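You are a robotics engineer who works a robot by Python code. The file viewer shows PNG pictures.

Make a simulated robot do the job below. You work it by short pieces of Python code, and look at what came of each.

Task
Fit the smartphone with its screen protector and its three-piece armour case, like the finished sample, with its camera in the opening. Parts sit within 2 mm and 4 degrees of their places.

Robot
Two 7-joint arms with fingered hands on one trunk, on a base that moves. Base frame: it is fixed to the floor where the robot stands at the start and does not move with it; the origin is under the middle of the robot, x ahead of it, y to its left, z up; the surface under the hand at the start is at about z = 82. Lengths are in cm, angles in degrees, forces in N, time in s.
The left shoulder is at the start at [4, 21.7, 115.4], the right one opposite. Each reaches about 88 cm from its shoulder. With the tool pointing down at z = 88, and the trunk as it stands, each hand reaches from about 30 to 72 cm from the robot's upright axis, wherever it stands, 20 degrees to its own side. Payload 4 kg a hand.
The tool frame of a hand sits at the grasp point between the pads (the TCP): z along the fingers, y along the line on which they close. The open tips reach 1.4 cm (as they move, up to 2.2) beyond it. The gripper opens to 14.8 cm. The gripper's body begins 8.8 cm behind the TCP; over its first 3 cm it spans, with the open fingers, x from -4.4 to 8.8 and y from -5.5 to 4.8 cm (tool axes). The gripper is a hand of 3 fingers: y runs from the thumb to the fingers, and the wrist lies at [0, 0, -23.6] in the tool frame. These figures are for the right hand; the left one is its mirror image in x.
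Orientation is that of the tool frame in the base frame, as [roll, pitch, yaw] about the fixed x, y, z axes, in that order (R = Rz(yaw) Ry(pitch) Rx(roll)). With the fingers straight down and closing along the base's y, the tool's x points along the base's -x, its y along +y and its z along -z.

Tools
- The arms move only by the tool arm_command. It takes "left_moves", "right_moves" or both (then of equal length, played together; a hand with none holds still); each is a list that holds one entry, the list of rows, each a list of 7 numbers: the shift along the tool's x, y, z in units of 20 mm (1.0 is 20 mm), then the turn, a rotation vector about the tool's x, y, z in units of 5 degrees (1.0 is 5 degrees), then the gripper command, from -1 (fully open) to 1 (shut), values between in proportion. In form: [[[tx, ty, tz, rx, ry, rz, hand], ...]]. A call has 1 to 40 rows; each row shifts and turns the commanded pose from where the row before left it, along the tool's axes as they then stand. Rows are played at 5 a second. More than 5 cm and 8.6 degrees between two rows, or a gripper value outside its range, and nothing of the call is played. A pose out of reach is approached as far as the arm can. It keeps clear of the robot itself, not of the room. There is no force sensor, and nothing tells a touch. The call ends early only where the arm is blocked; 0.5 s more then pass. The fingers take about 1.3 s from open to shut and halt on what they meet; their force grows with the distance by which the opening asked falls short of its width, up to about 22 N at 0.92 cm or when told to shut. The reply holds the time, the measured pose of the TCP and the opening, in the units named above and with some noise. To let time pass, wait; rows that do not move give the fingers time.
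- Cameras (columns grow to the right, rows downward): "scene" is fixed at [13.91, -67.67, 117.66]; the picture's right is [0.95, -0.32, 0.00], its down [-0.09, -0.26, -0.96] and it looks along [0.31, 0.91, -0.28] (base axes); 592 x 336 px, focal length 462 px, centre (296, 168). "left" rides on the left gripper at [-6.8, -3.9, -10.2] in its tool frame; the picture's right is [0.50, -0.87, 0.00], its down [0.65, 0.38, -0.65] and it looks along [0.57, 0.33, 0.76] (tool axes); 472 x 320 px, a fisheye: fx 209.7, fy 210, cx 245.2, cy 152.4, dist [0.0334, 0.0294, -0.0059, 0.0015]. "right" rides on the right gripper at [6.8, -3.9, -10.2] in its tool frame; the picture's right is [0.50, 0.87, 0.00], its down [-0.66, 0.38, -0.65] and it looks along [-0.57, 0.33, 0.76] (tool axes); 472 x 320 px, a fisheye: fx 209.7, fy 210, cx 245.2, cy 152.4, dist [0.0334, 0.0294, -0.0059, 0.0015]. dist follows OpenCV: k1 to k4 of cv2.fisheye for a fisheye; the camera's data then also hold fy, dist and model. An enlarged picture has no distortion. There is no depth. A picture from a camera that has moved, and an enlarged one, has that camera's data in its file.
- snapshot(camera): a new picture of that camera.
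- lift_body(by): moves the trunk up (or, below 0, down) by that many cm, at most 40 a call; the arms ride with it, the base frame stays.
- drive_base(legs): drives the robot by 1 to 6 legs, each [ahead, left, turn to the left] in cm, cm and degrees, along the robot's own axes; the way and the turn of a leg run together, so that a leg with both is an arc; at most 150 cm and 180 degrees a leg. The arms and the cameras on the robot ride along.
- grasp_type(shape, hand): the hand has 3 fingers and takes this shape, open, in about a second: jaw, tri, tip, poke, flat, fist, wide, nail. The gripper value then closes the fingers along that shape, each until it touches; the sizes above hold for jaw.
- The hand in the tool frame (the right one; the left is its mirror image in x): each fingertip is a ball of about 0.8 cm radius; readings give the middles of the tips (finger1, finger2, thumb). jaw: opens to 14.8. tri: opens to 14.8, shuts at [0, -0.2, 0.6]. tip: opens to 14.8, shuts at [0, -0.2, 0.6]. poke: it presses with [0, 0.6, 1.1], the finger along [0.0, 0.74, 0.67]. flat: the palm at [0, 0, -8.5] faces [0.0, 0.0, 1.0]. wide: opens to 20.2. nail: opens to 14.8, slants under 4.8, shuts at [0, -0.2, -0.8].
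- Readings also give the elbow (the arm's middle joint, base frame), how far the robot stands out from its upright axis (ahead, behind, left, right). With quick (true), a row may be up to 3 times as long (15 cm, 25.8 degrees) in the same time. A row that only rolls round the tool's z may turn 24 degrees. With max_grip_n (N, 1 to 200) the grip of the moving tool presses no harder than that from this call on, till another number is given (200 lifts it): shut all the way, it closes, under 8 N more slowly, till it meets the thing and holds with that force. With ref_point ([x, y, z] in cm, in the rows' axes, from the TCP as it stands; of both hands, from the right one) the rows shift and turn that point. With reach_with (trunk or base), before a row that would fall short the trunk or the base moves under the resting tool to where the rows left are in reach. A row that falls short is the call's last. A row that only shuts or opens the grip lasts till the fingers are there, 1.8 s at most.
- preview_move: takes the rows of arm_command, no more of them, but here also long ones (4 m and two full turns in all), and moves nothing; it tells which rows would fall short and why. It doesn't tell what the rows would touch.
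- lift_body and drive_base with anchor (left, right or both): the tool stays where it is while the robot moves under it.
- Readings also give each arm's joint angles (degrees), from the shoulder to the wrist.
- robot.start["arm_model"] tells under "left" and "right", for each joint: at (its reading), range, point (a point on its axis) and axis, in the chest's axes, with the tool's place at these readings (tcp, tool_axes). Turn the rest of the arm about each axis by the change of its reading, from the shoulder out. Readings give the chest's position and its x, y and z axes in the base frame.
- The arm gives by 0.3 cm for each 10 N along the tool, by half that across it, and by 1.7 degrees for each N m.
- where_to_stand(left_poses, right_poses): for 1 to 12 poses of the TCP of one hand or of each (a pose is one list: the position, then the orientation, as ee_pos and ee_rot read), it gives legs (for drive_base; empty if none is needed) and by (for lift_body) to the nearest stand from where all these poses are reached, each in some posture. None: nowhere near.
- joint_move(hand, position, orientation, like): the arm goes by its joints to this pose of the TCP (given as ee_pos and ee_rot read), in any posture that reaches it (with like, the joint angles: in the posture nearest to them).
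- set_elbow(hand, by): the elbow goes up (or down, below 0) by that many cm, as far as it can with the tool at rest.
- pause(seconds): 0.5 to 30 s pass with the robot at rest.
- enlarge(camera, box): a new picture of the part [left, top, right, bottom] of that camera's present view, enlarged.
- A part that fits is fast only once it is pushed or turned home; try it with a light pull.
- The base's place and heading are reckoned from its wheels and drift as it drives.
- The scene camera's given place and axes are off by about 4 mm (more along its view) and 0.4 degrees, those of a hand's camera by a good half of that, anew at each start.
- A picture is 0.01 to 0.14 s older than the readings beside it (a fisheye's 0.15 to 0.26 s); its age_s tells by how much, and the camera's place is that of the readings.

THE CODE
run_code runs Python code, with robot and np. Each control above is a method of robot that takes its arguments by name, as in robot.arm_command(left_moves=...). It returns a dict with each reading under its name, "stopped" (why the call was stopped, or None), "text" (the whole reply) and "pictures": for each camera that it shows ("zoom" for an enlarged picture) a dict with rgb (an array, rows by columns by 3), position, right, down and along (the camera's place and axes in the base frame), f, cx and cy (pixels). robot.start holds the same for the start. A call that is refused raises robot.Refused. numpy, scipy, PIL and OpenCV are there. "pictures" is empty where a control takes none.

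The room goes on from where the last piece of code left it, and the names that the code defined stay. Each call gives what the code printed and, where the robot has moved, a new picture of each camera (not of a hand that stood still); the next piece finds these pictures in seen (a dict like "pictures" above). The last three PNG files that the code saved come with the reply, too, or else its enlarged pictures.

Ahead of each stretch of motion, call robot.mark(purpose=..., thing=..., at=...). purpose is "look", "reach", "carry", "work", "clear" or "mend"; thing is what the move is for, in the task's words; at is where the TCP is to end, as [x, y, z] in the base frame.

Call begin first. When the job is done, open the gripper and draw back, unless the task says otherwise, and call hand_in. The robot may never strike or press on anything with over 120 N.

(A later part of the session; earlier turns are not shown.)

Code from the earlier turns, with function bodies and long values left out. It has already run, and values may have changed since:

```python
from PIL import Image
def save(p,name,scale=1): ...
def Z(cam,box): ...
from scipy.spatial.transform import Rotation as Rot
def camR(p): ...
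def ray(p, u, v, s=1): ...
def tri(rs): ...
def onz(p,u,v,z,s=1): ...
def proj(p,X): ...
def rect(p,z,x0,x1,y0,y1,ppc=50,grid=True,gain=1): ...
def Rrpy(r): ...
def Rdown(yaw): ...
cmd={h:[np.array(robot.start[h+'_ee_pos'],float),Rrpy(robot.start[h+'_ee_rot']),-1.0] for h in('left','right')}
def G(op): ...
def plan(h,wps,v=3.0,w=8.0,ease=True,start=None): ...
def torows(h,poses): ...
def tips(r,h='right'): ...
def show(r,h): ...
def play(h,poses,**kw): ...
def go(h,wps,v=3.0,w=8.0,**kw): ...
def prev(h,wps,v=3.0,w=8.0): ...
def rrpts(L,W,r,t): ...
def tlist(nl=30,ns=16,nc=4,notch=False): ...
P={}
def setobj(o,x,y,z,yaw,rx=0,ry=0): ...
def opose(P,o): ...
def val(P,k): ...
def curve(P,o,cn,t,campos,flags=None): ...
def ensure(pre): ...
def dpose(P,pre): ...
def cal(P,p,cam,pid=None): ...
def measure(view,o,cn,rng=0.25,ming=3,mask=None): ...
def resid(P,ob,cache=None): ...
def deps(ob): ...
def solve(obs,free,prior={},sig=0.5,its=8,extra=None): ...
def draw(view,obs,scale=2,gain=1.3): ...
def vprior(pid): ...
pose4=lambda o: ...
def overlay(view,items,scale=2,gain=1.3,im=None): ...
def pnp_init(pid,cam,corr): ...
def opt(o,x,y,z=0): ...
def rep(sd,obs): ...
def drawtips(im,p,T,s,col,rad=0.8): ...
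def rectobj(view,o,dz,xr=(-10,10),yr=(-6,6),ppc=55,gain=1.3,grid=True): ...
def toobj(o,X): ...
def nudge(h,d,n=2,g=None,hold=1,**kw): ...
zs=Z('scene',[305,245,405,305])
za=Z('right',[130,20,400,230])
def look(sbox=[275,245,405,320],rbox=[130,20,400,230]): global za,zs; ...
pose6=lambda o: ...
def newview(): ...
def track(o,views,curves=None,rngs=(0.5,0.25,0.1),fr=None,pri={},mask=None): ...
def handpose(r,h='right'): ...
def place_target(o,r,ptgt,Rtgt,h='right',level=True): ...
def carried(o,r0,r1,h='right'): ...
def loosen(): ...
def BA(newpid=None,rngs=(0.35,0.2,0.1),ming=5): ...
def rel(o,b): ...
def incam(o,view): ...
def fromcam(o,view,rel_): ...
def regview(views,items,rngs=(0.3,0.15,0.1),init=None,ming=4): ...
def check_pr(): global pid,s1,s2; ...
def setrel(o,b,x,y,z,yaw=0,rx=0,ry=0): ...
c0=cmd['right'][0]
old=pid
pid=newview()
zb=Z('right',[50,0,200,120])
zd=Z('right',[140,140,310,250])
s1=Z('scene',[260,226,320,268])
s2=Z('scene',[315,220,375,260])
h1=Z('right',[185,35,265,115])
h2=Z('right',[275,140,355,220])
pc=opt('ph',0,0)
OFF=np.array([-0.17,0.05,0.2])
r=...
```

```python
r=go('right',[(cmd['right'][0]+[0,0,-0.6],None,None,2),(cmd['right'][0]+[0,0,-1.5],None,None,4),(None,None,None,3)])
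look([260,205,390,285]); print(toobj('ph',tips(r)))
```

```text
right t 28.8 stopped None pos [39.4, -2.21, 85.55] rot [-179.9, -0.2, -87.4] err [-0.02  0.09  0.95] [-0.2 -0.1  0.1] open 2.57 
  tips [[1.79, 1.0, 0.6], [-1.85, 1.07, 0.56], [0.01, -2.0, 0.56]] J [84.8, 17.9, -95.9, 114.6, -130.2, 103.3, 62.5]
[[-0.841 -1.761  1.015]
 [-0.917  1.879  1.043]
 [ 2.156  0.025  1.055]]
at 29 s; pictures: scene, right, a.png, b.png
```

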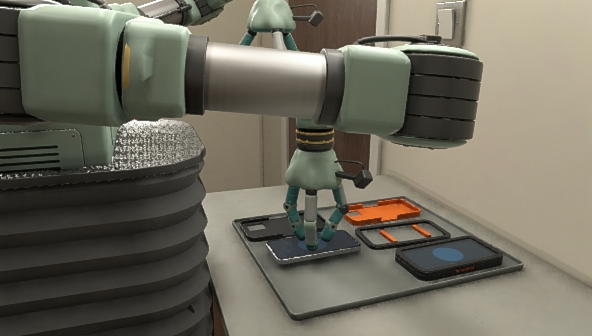

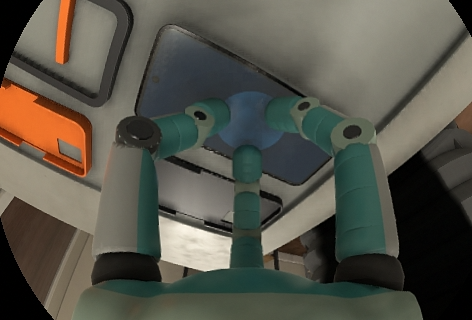

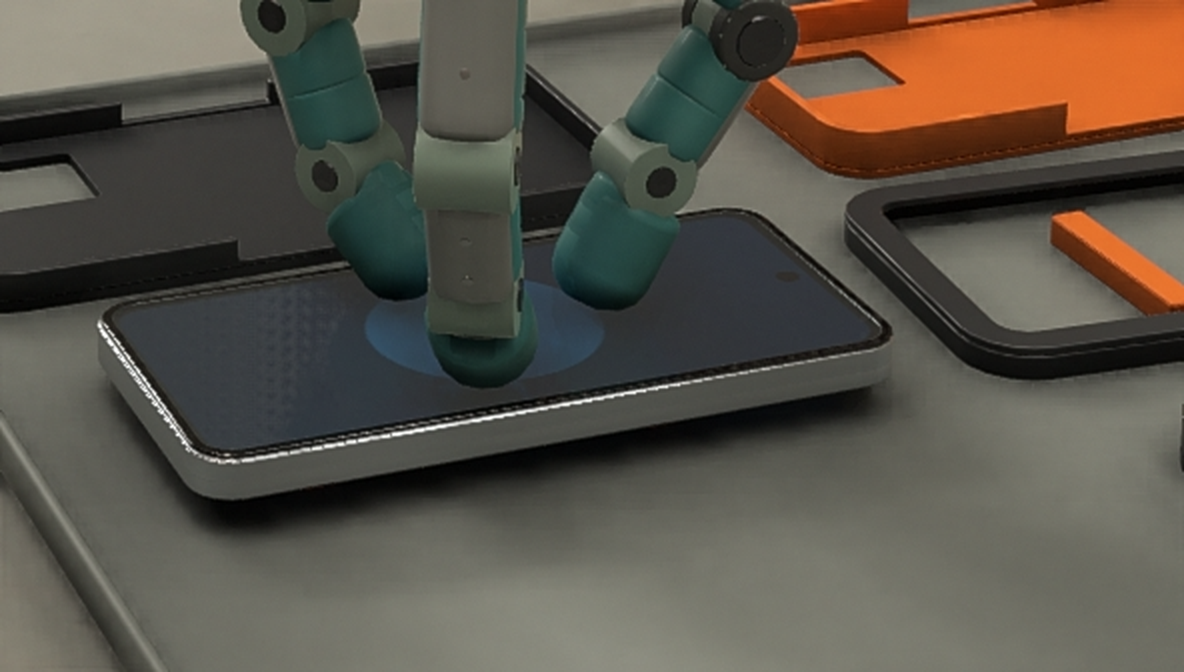

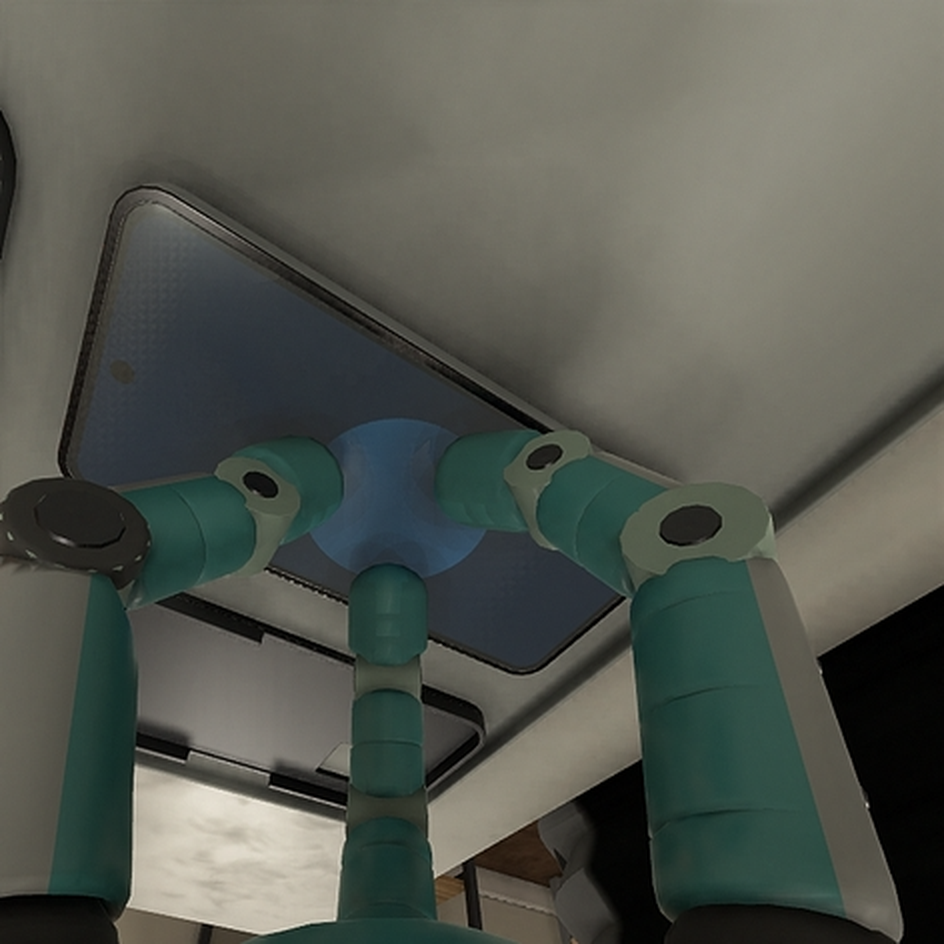

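```python
def Rgrip(yaw,tilt): return Rdown(yaw)*Rot.from_euler('x',tilt,degrees=True)
print('thumb z with +9:',Rgrip(92.5,9).apply([0,-5,0]))
TILT=9 if Rgrip(92.5,9).apply([0,-5,0])[2]>0 else -9
Rg=Rgrip(P['ph.yaw']+90,TILT)
pg=opt('ph',0.3,0,0.1)-Rg.apply([0,2.52,0.6]); print(pg)
Rl=Rgrip(P['li.yaw']+270,TILT); pl=opt('li',-0.3,0,-0.05)-Rl.apply([0,2.52,0.6]); print(pl)
Rs=Rgrip(P['sh.yaw']+270,TILT); ps=opt('sh',-0.3,0,0.5)-Rs.apply([0,2.52,0.6]); print(ps)
Rm=Rgrip(P['ph.yaw']+180,TILT)
prev('right',[(pg,Rg,None,2),((pg+pl)/2+[0,0,5],Rm,None,10),(pl+[0,0,3],Rl,None,10),(pl,None,None,2),(ps+[0,0,3],Rs,None,8),(ps,None,None,2)])
prev('right',[(pg,Rg,None,2),((pg+pl)/2+[0,0,5],Rm,None,10),(opt('li',0,0,2),Rdown(182.5),None,10),(opt('sh',0,0,1),Rdown(182.5),None,10)])
print(r['text'])
```

```text
thumb z with +9: [4.934 0.215 0.782]
[41.939 -2.132 85.026]
[55.205  9.203 84.484]
[34.961  8.788 84.75 ]
right hand would fall short: row 31, 32, 33, 34 (row 31: the arm would meet the other arm; short by 0.7 cm and 0.0 degrees; the last pose is in reach with the trunk moved by -5.0 cm; with reach_with the robot looks for a place from which the rows are in reach)
right fingertips at the last pose, as now bent (base frame): [[35.6, 10.6, 84.2], [35.9, 7.0, 84.2], [32.8, 8.7, 84.7]]
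right hand would fall short: row 30, 31, 32 (row 30: the arm would meet the other arm; short by 0.8 cm and 0.0 degrees; another posture of the arm reaches the last pose; with reach_with the robot looks for a place from which the rows are in reach)
right fingertips at the last pose, as now bent (base frame): [[39.4, 8.0, 83.9], [35.8, 7.7, 83.9], [37.5, 10.9, 83.9]]
clock: 28.8
left_ee_pos: [39.27, 22.45, 108.78]
left_ee_rot: [-179.9, -0.1, -179.8]
left_opening: 14.8
left_shape: jaw
left_fingertips: [[-7.11, 4.18, 0.57], [7.08, 4.15, 0.61], [-0.03, -8.18, 0.62]]
left_joint angles: [109.5, 48.9, -81.1, 118.3, -114.4, 130.8, -64.0]
left_elbow: [28.58, 47.12, 124.66]
right_ee_pos: [39.4, -2.21, 85.55]
right_ee_rot: [-179.9, -0.2, -87.4]
right_opening: 2.57
right_shape: jaw
right_fingertips: [[1.79, 1.0, 0.6], [-1.85, 1.07, 0.56], [0.01, -2.0, 0.56]]
right_joint angles: [84.8, 17.9, -95.9, 114.6, -130.2, 103.3, 62.5]
right_elbow: [39.36, -29.78, 112.04]
right joints allow a turn about the tool's z of: [130.0, -250.0]
trunk travel left (down, up): [-32.5, 18.1]
robot x, y, heading: [0.06, -0.35, 0.1]
stands out: [48.7, 27.6, 54.1, 35.7]
chest position: [0.46, 0.07, 115.37]
chest axes: [[1.0, 0.0, -0.0032], [0.0, 1.0, -0.0008], [0.0032, 0.0008, 1.0]]
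at 29 s; pictures: scene
```

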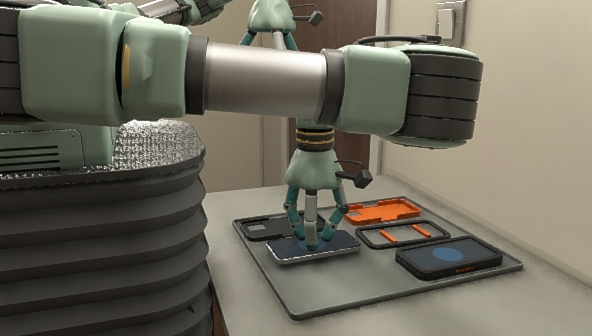

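```python
robot.mark(purpose='reach',thing='smartphone',at=[float(x) for x in pg])
c0=cmd['right'][0]
r=go('right',[(c0+[0,0,1.7],None,None,2),(pg-OFF+[-0.8,0,2.2],Rg,G(9.8),4),(pg-OFF+[0,0,1.6],None,None,2),(None,None,None,1)])
look([260,205,390,285])
def reg(items,boxes,init=None,rngs=(0.3,0.15,0.1)):
    global pid
    old=pid; pid=newview()
    vs=[(za,'right',pid)]+[(Z('right',b),'right',pid) for b in boxes]
    regview(vs,items,rngs=rngs,init=init)
    return vs
vs=reg([('ph','ph.circ'),('sh','sh.out'),('sh','sh.topi'),('fr','fr.out'),('fr','fr.in')],[[50,0,200,120],[140,140,310,250]])
def truetips(r,pid,pic):
    q0=cal(P,pic,'right'); q=cal(P,pic,'right',pid); D=camR(q)@camR(q0).T
    return q['position']+(tips(r)-q0['position'])@D.T
print(toobj('ph',tips(r))); print(toobj('ph',truetips(r,pid,za)))
Image.fromarray(overlay((za,'right',pid),[('pr','pr.in'),('ph','ph.circ')],gain=1.4)).save('b.png')
```

```text
right t 30.9 stopped None pos [41.91, -2.14, 86.52] rot [-171.1, -0.1, -87.5] err [-0.2   0.04  0.09] [-0.1  0.1 -0. ] open 9.68 
  tips [[4.88, 2.92, 0.61], [-4.88, 2.89, 0.53], [0.02, -5.68, 0.67]] J [87.3, 17.9, -97.5, 117.2, -137.3, 102.7, 66.1]
v9 [ 0.024  0.053 -0.044 -0.015 -0.068  0.036] [('ph.circ', 40, 0.12), ('sh.out', 23, 0.03), ('sh.topi', 34, 0.06), ('fr.out', 22, 0.2), ('fr.in', 19, 0.13), ('fr.out', 58, 0.17), ('fr.in', 33, 0.07), ('ph.circ', 29, 0.13), ('sh.out', 23, 0.15), ('sh.topi', 34, 0.1)]
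[[-0.125 -4.888  1.535]
 [-0.107  4.872  1.602]
 [ 8.381 -0.026  2.798]]
[[-0.155 -4.877  1.598]
 [-0.126  4.883  1.671]
 [ 8.356 -0.026  2.866]]
at 31 s; pictures: scene, right, a.png, b.png
```

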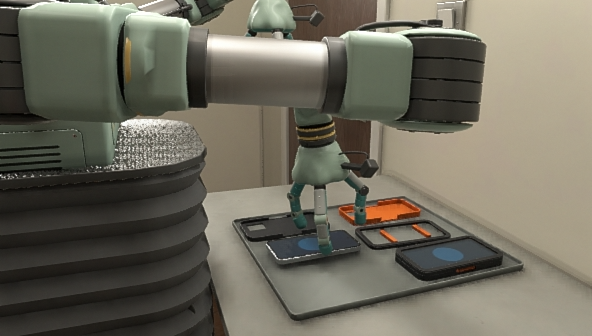

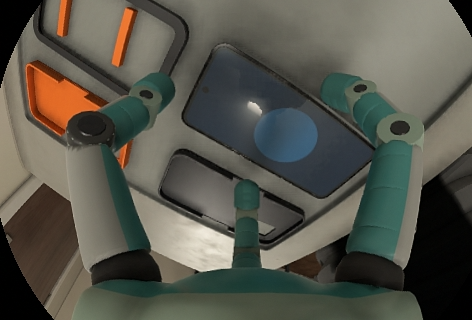

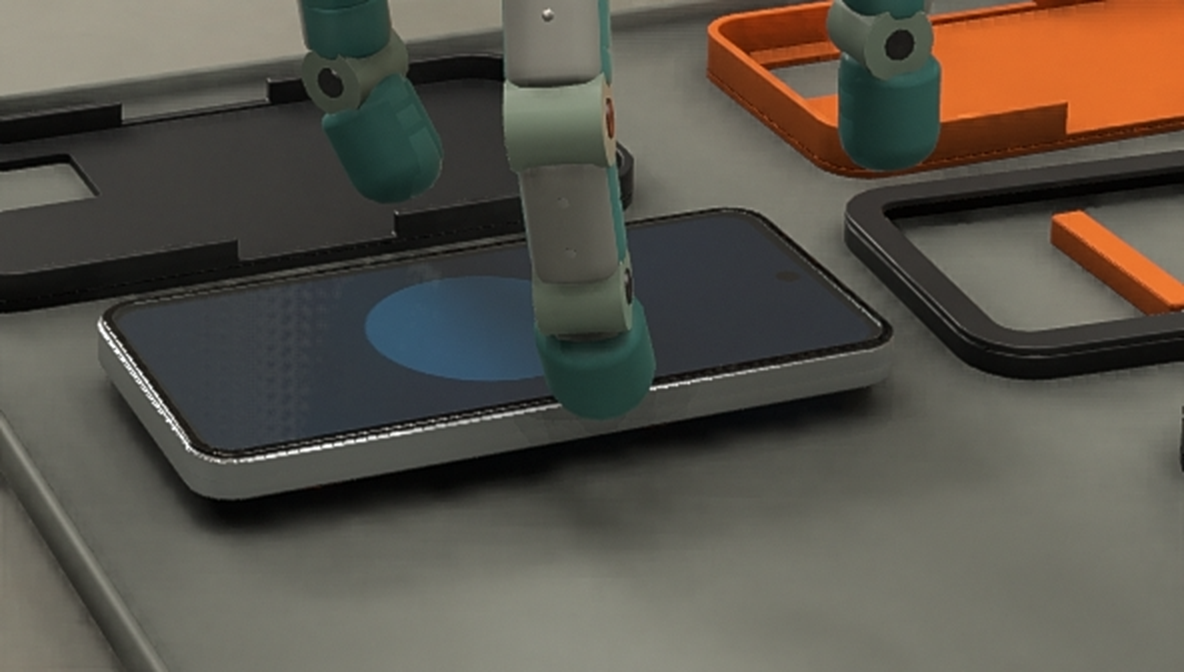

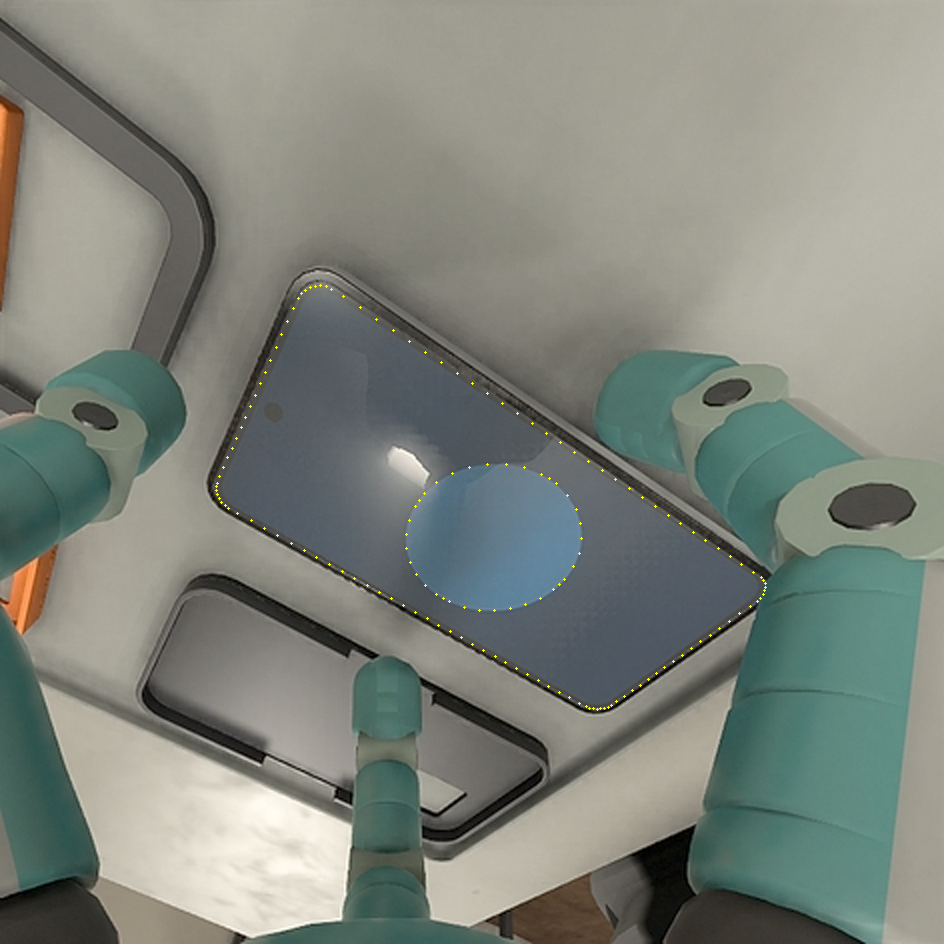

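```python
c0=cmd['right'][0]
r=go('right',[(c0+[0.2,0.01,-1.62],None,None,3),(None,None,None,1),(None,None,G(7.7),1),(None,None,None,4)])
look([260,205,390,285])
vs=reg([('sh','sh.out'),('sh','sh.topi'),('fr','fr.out'),('fr','fr.in')],[[50,0,200,120],[140,140,310,250]])
ob=track('ph',[(zs,'scene',None),(za,'right',pid)],['ph.circ','ph.scr'],rngs=(0.3,0.12,0.08))
print(toobj('ph',tips(r))); print(toobj('ph',truetips(r,pid,za)))
```

```text
right t 34.4 stopped None pos [42.17, -2.2, 84.86] rot [-171.1, -0.1, -87.5] err [-0.14 -0.03  0.05] [-0.1  0.1 -0. ] open 7.85 
  tips [[4.26, 2.51, 0.55], [-4.16, 2.57, 0.56], [-0.01, -4.58, 0.56]] J [85.6, 17.8, -98.6, 116.3, -138.8, 101.5, 66.3]
v10 [-0.078  0.052  0.083 -0.091 -0.017  0.088] [('sh.out', 23, 0.05), ('sh.topi', 36, 0.05), ('fr.out', 18, 0.13), ('fr.in', 23, 0.06), ('fr.out', 52, 0.11), ('fr.in', 37, 0.07), ('sh.out', 23, 0.08), ('sh.topi', 36, 0.08)]
ph {'x': (39.216, 0.004), 'y': (-2.251, 0.006), 'z': (83.934, 0.005), 'yaw': (2.329, 0.095), 'rx': (-0.079, 0.077), 'ry': (0.047, 0.062)} [(27, 0.09), (84, 0.15), (40, 0.1), (86, 0.1)]
[[ 0.572 -4.338 -0.003]
 [ 0.489  4.082 -0.026]
 [ 7.565 -0.046  1.088]]
[[ 0.582 -4.198 -0.019]
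 [ 0.509  4.222 -0.031]
 [ 7.581  0.084  1.067]]
at 34 s; pictures: scene, right, a.png, b.png
```

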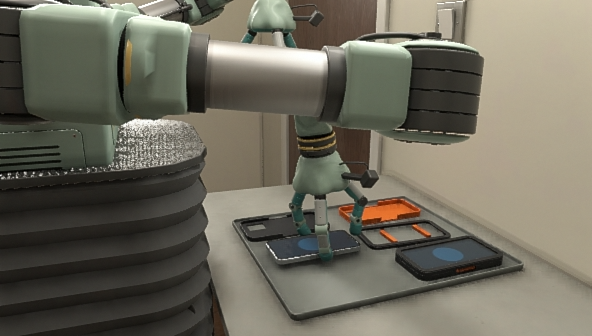

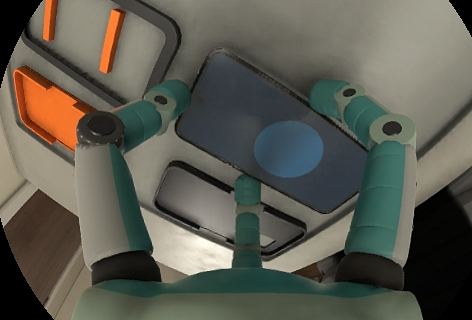

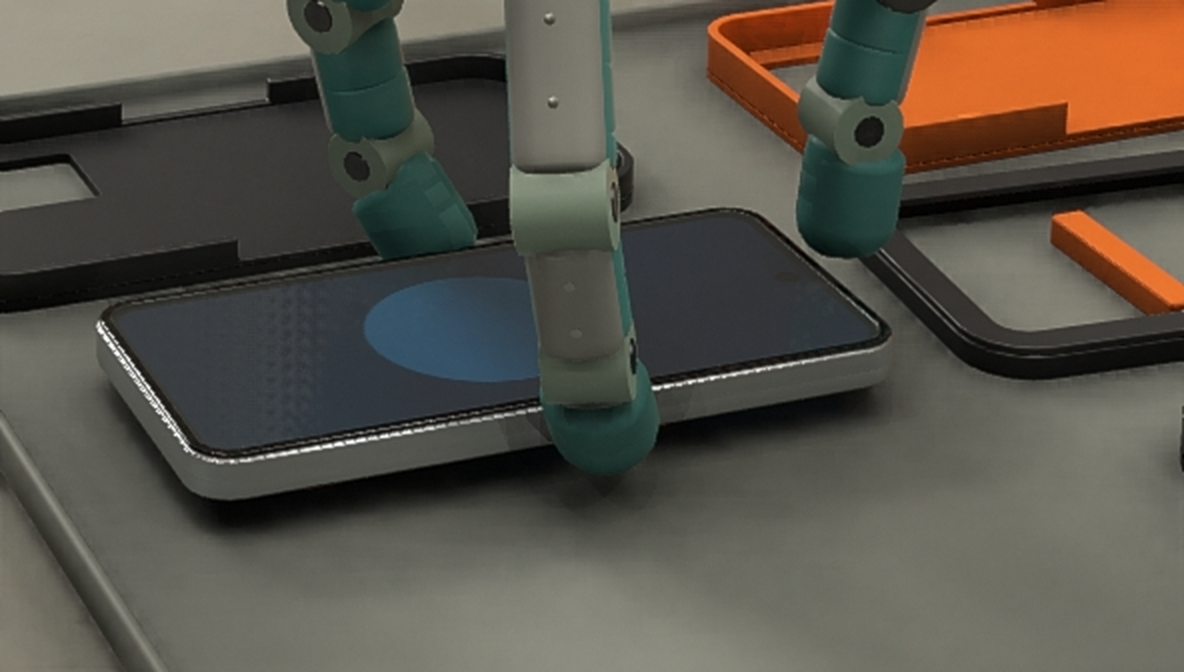

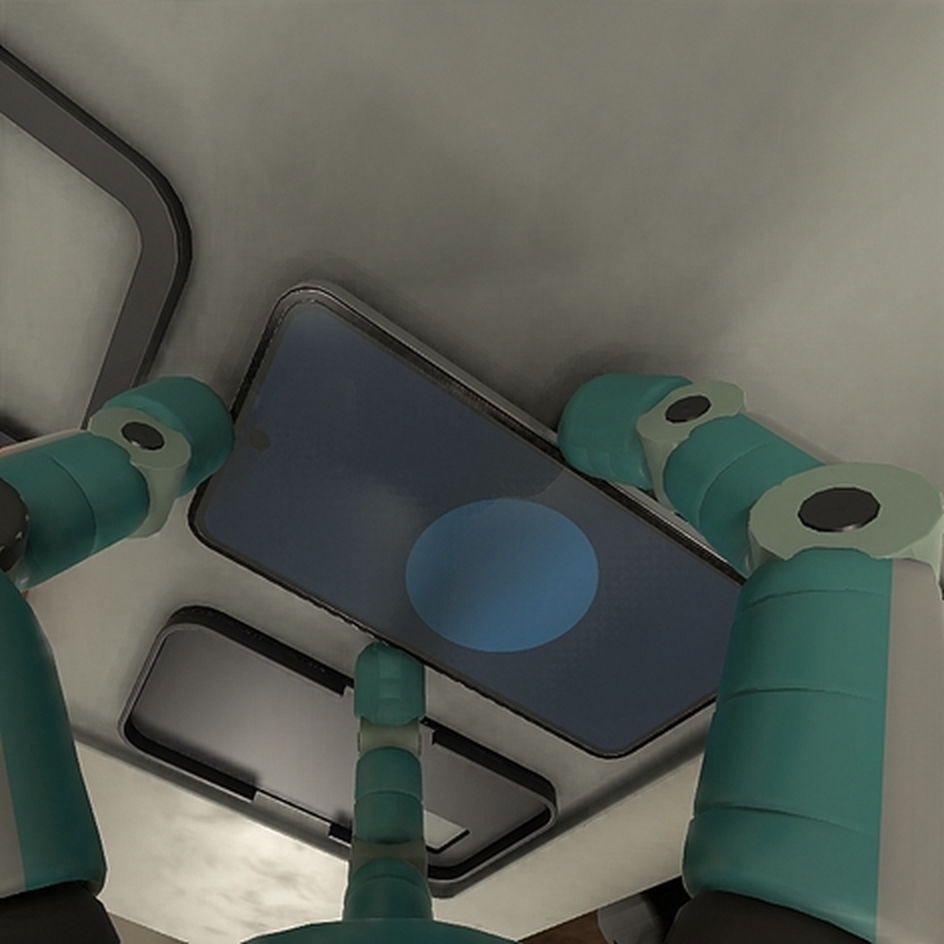

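```python
robot.mark(purpose='carry',thing='smartphone',at=[float(x) for x in pl])
r0=r; c0=cmd['right'][0]
r=go('right',[(None,None,G(7.3),1),(None,None,None,1),(c0+[0,0,0.4],None,None,2),(c0+[0,0,2.0],None,None,3),(None,None,None,1)])
carried('ph',r0,r)
look([260,195,390,275])
vs=reg([('sh','sh.out'),('sh','sh.topi'),('fr','fr.out'),('fr','fr.in')],[[50,0,200,120],[140,140,310,250]])
ob=track('ph',[(zs,'scene',None),(za,'right',pid)],['ph.circ','ph.scr'],rngs=(0.4,0.15,0.08))
print(toobj('ph',truetips(r,pid,za)))
```

```text
right t 36.9 stopped None pos [42.23, -2.09, 87.02] rot [-171.1, -0.1, -87.5] err [-0.08  0.08  0.21] [-0.1  0.1 -0. ] open 7.18 
  tips [[3.83, 2.26, 0.56], [-3.85, 2.12, 0.66], [-0.07, -4.39, 0.64]] J [87.9, 17.9, -97.1, 117.1, -136.7, 103.0, 65.8]
v11 [-0.2   -0.059  0.086 -0.023  0.003  0.051] [('sh.out', 21, 0.06), ('sh.topi', 35, 0.06), ('fr.out', 29, 0.18), ('fr.in', 25, 0.14), ('fr.out', 63, 0.14), ('fr.in', 38, 0.07), ('sh.out', 21, 0.11), ('sh.topi', 35, 0.12)]
ph {'x': (39.202, 0.031), 'y': (-1.961, 0.018), 'z': (86.112, 0.016), 'yaw': (0.324, 0.35), 'rx': (-0.003, 0.343), 'ry': (-2.366, 0.251)} [(2, 0.09), (12, 0.35), (2, 0.3), (5, 0.39)]
[[ 1.194 -3.936 -0.11 ]
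 [ 1.057  3.744 -0.194]
 [ 7.66   0.208  0.562]]
at 37 s; pictures: scene, right, a.png, b.png
```

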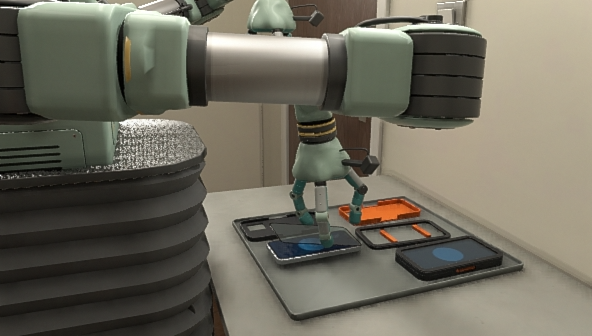

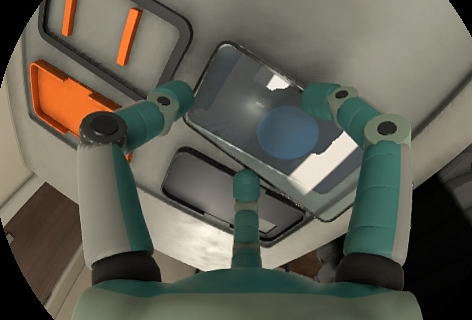

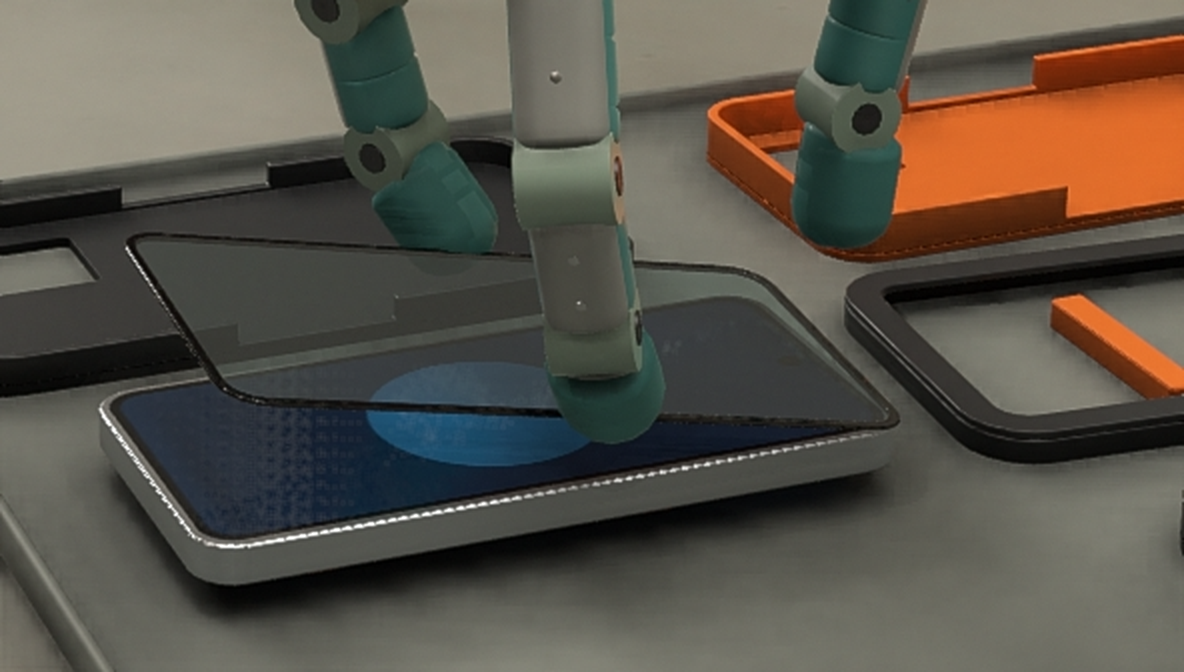

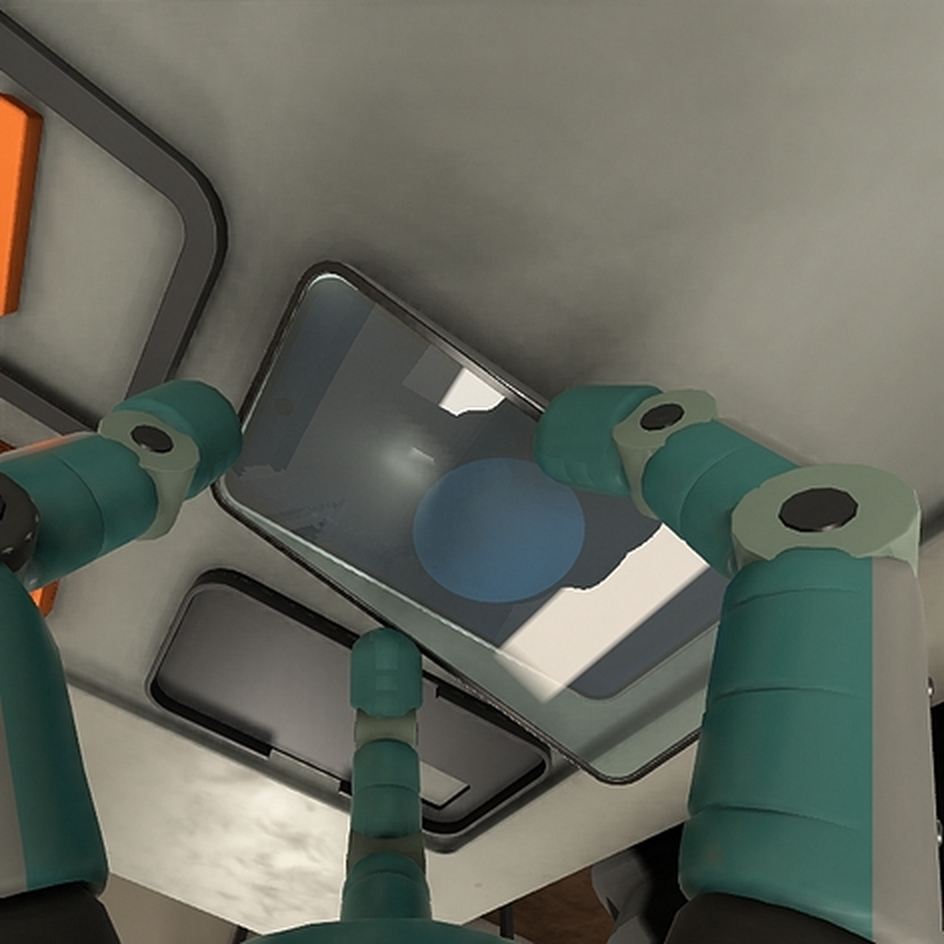

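```python
setobj('ph',39.25,-2.25,83.935,2.4)
ob=track('ph',[(zs,'scene',None),(za,'right',pid)],['ph.circ'],rngs=(0.3,0.15,0.08),fr=['ph.x','ph.y'])
ob=track('ph',[(zs,'scene',None),(za,'right',pid)],['ph.circ','ph.scr'],rngs=(0.15,0.08),fr=pose4('ph'))
qs=cal(P,zs,'scene'); qa=cal(P,za,'right',pid)
A,ea=tri([ray(qs,897,418,2),ray(qa,328,262,2)]); B,eb=tri([ray(qs,130,238,2),ray(qa,615,783,2)]); C,ec=tri([ray(qs,742,266,2),ray(qa,213,490,2)])
print(toobj('ph',np.array([A,B,C])),ea,eb,ec)
setrel('pr','ph',0.3,0,1.6,0,0,12)
ob=track('pr',[(zs,'scene',None),(za,'right',pid)],['pr.out'],rngs=(0.4,0.25,0.12,0.08)); rel('pr','ph')
TT=truetips(r,pid,za); print(toobj('pr',TT)); print(toobj('ph',TT))
f1=Z('scene',[290,205,350,255]); h1=Z('right',[285,70,355,140]); h2=Z('right',[215,150,280,215])
Image.fromarray(drawtips(overlay((f1,'scene',None),[('pr','pr.out')],gain=1.6),cal(P,f1,'scene'),TT,2,(255,0,0))).save('a.png')
Image.fromarray(drawtips(overlay((h1,'right',pid),[('pr','pr.out')],gain=1.6),cal(P,h1,'right',pid),TT,2,(255,0,0))).save('b.png')
Image.fromarray(drawtips(overlay((h2,'right',pid),[('pr','pr.out')],gain=1.6),cal(P,h2,'right',pid),TT,2,(255,0,0))).save('c.png')
```

```text
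ph {'x': (39.26, 0.006), 'y': (-2.298, 0.007)} [(29, 0.08), (35, 0.09)]
ph {'x': (39.264, 0.004), 'y': (-2.303, 0.008), 'z': (83.931, 0.005), 'yaw': (2.406, 0.115)} [(29, 0.11), (67, 0.17), (35, 0.1), (32, 0.09)]
[[ 7.022 -3.555  0.253]
 [-6.603  3.012  3.489]
 [ 7.078  3.006  0.746]] [0.037, 0.037] [0.0, 0.0] [0.143, 0.143]
pr {'x': (39.572, 0.009), 'y': (-2.514, 0.01), 'z': (85.718, 0.008), 'yaw': (3.23, 0.118), 'rx': (4.893, 0.101), 'ry': (12.247, 0.062)} [(86, 0.26), (61, 0.33)]
pr in ph [ 0.298 -0.223  1.787] [ 4.893 12.247  0.823]
[[ 0.574 -3.367  0.755]
 [ 0.843  4.279  0.067]
 [ 6.858  0.631  2.746]]
[[ 1.006 -3.632  2.12 ]
 [ 1.152  4.048  2.031]
 [ 7.586  0.276  3.059]]
at 37 s; pictures: a.png, b.png, c.png
```

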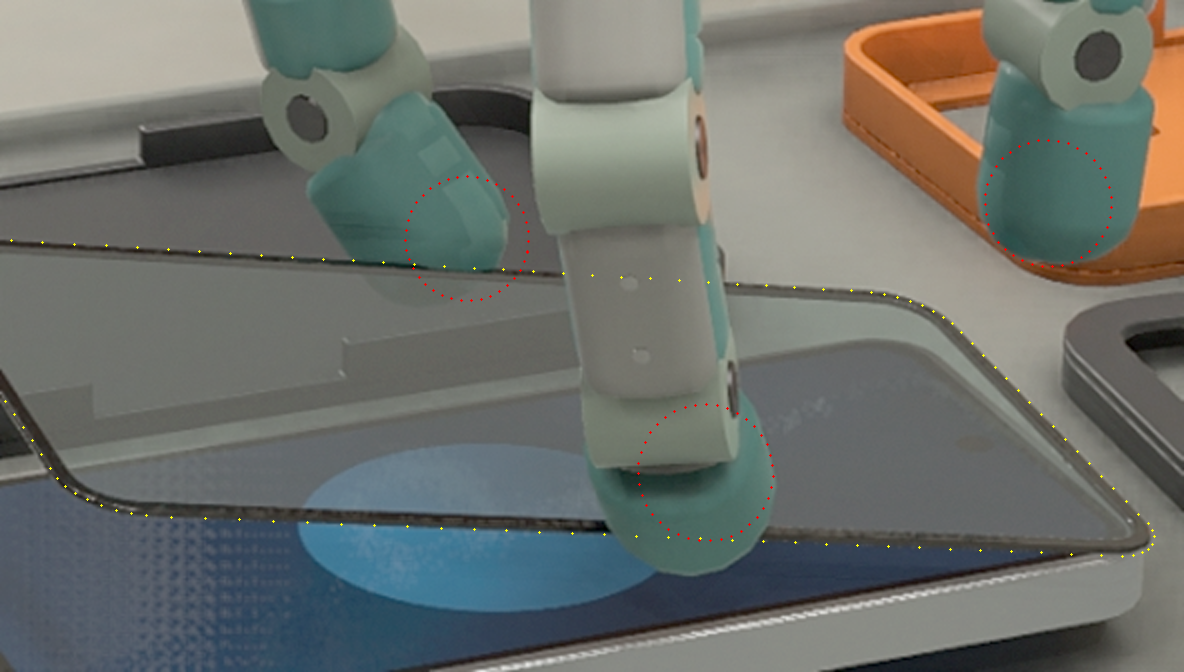

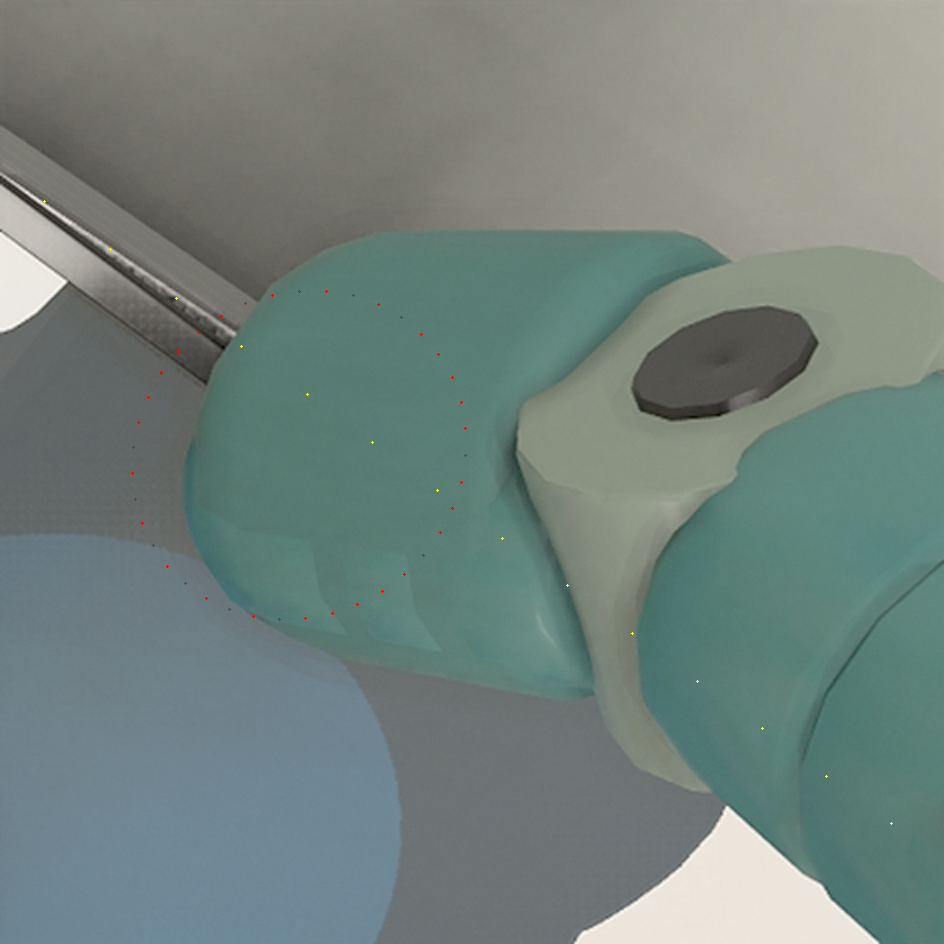

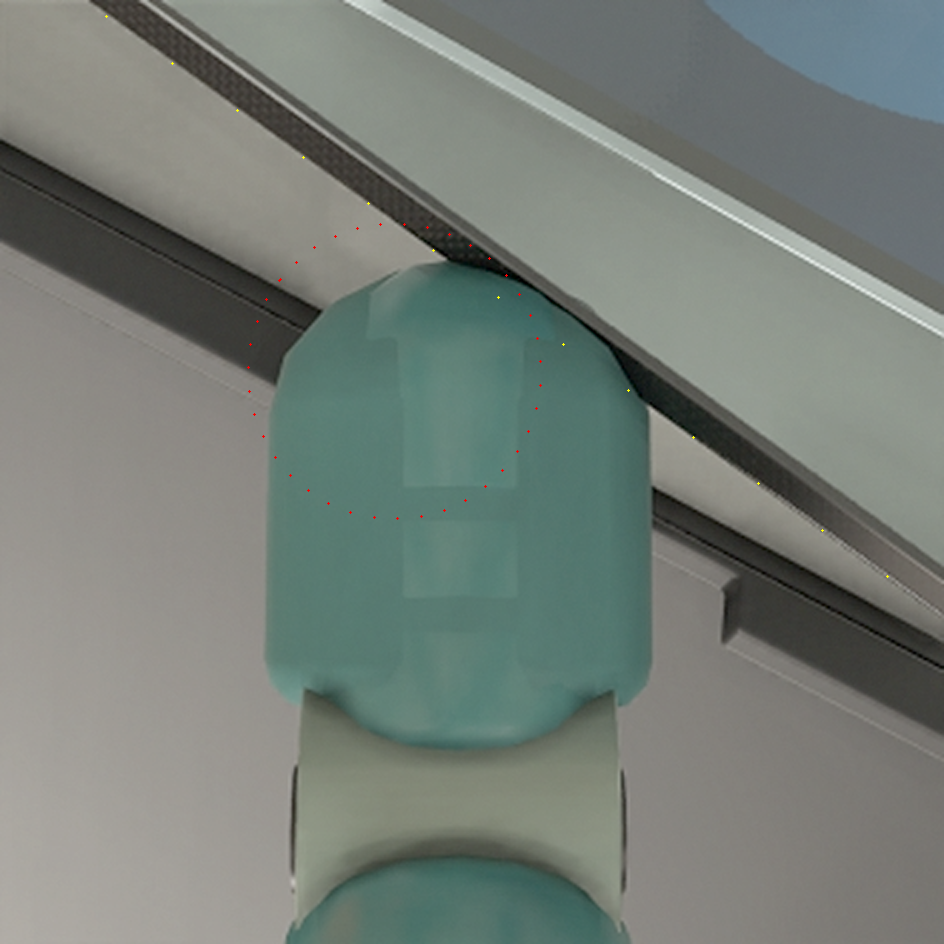

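```python
p0=robot.start['pictures']['right']; hp0,hR0=handpose(robot.start)
MT=hR0.inv().apply(np.array(p0['position'])-hp0); MR=hR0.inv()*Rot.from_matrix(camR(p0)); print('mount',MT)
MT=np.array([6.8,-3.9,-10.2])
def toolpose(pic,pid):
    """true tool pose from a registered hand picture"""
    R=camR(pic); pos=np.array(pic['position'],float); t,dR=dpose(P,pid); pos=pos+R@t; R=Rot.from_matrix(R)*dR
    TR=R*MR.inv(); return pos-TR.apply(MT),TR
def truetips(r,pid,pic):
    p,R=toolpose(pic,pid); return p+R.apply(np.array(r['right_fingertips']))
print(toolpose(za,pid)[0],r['right_ee_pos'], za['position'],h1['position'])
print(toobj('ph',truetips(r,pid,za))); print(toobj('pr',truetips(r,pid,za)))
```

```text
mount [  6.813  -4.014 -10.337]
[42.201 -2.063 87.022] [42.23, -2.09, 87.02] [44.6  -8.87 97.78] [44.6  -8.87 97.78]
[[ 0.812 -3.721  2.187]
 [ 0.939  3.96   2.109]
 [ 7.38   0.202  3.14 ]]
[[ 0.368 -3.451  0.786]
 [ 0.617  4.197  0.106]
 [ 6.639  0.563  2.788]]
at 37 s; pictures: none, as the robot has not moved
```

```python
robot.mark(purpose='mend',thing='screen protector (back onto the screen)',at=[41.6,-1.85,85.9])
def about(h,ptool,d,Rn):
    """new commanded pose: tool point ptool shifts by d, orientation becomes Rn"""
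    p,R,_=cmd[h]; return p+R.apply(ptool)+np.array(d)-Rn.apply(ptool)
Rg=Rgrip(P['ph.yaw']+90,13)
r=go('right',[(about('right',[0,2.2,0.6],[-0.37,0.2,-1.2],Rg),Rg,None,5),(None,None,None,2)])
look([260,205,390,285])
ENV=[('sh','sh.out'),('sh','sh.topi'),('fr','fr.out'),('fr','fr.in')]
vs=reg(ENV,[[50,0,200,120],[140,140,310,250]])
ob=track('ph',[(zs,'scene',None),(za,'right',pid)],['ph.circ'],rngs=(0.3,0.1),fr=['ph.x','ph.y'])
print(toobj('ph',truetips(r,pid,za)))
```

```text
right t 38.8 stopped None pos [41.64, -1.97, 86.1] rot [-166.9, -0.1, -87.5] err [-0.23  0.01  0.35] [-0.1 -0.1  0.1] open 7.25 
  tips [[3.73, 2.13, 0.49], [-3.85, 2.12, 0.66], [-0.07, -4.39, 0.64]] J [87.2, 17.3, -99.3, 120.6, -142.8, 103.2, 70.6]
v12 [-0.007 -0.013  0.196 -0.007 -0.061  0.104] [('sh.out', 23, 0.05), ('sh.topi', 35, 0.05), ('fr.out', 28, 0.11), ('fr.in', 28, 0.06), ('fr.out', 66, 0.08), ('fr.in', 40, 0.06), ('sh.out', 23, 0.06), ('sh.topi', 34, 0.11)]
ph {'x': (39.264, 0.006), 'y': (-2.292, 0.007)} [(23, 0.09), (38, 0.12)]
[[ 0.521 -3.465  1.147]
 [ 0.538  4.115  0.987]
 [ 6.893  0.36   2.464]]
at 39 s; pictures: scene, right, a.png, b.png
```

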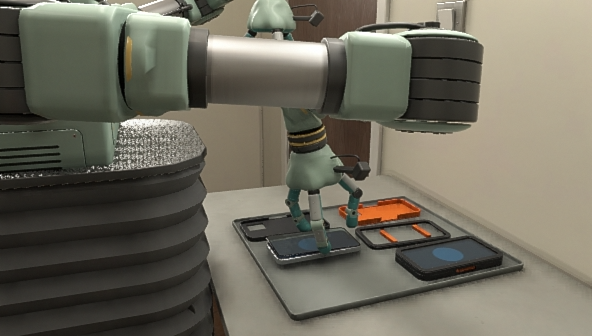

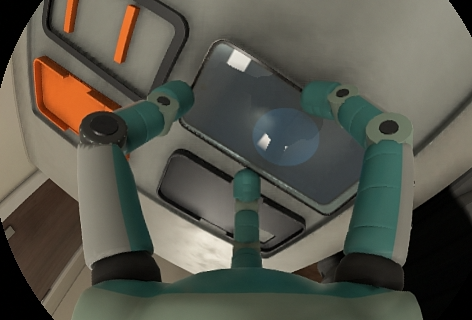

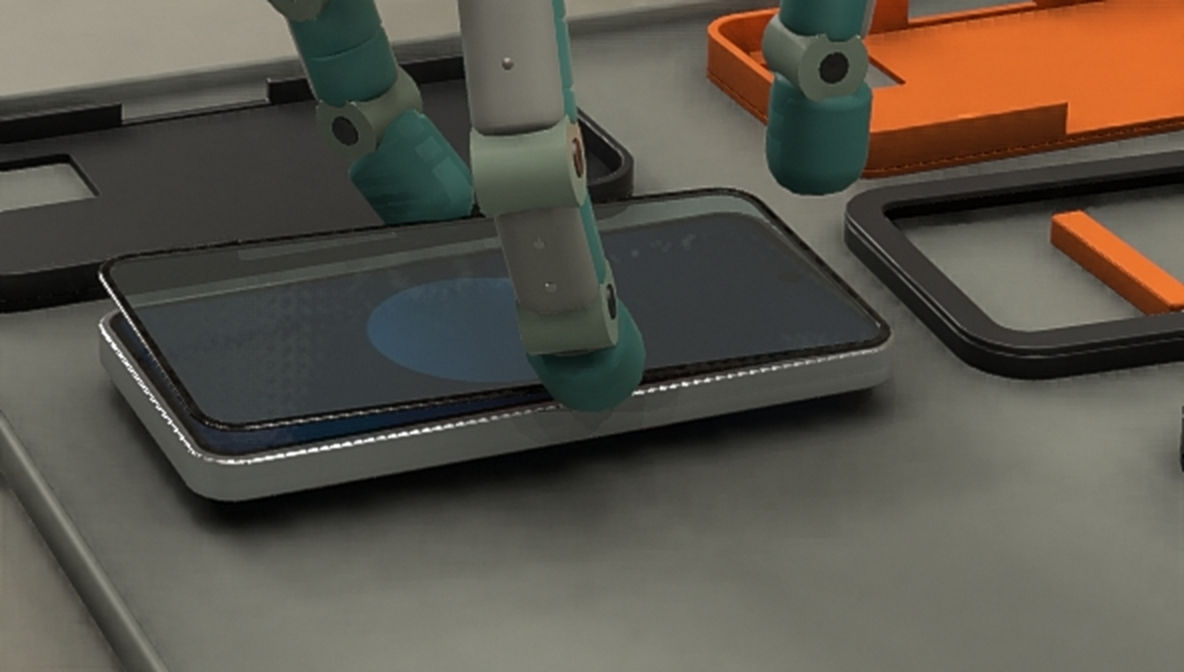

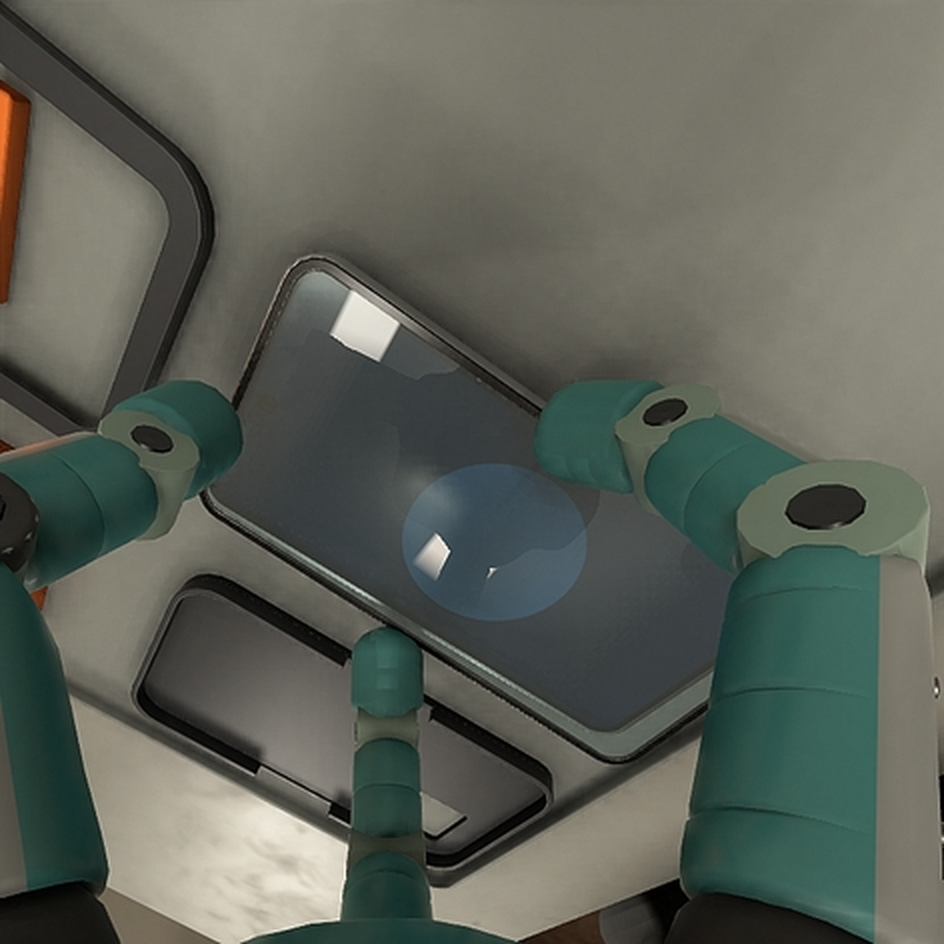

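```python
s1=Z('scene',[260,226,320,268]); s2=Z('scene',[315,220,375,260])
setrel('pr','ph',0.05,0,0.6,0.5,4.5,2.2)
ob=track('pr',[(s1,'scene',None),(s2,'scene',None),(za,'right',pid)],['pr.out'],rngs=(0.2,0.12,0.07)); rel('pr','ph')
Image.fromarray(np.vstack([overlay((s1,'scene',None),[('pr','pr.out')],gain=1.5)[100:650],overlay((s2,'scene',None),[('pr','pr.out')],gain=1.5)[100:600]])).save('a.png')
h1=Z('right',[185,35,265,115]);h2=Z('right',[275,160,355,240])
Image.fromarray(overlay((h1,'right',pid),[('pr','pr.out'),('pr','pr.in')],gain=1.6)).save('b.png')
Image.fromarray(overlay((h2,'right',pid),[('pr','pr.out'),('pr','pr.in')],gain=1.6)).save('c.png')
```

```text
pr {'x': (39.25, 0.005), 'y': (-2.384, 0.009), 'z': (84.563, 0.006), 'yaw': (2.932, 0.067), 'rx': (3.535, 0.048), 'ry': (3.193, 0.026)} [(54, 0.45), (36, 0.54), (66, 0.5)]
pr in ph [-0.018 -0.092  0.632] [3.535 3.193 0.526]
at 39 s; pictures: a.png, b.png, c.png
```

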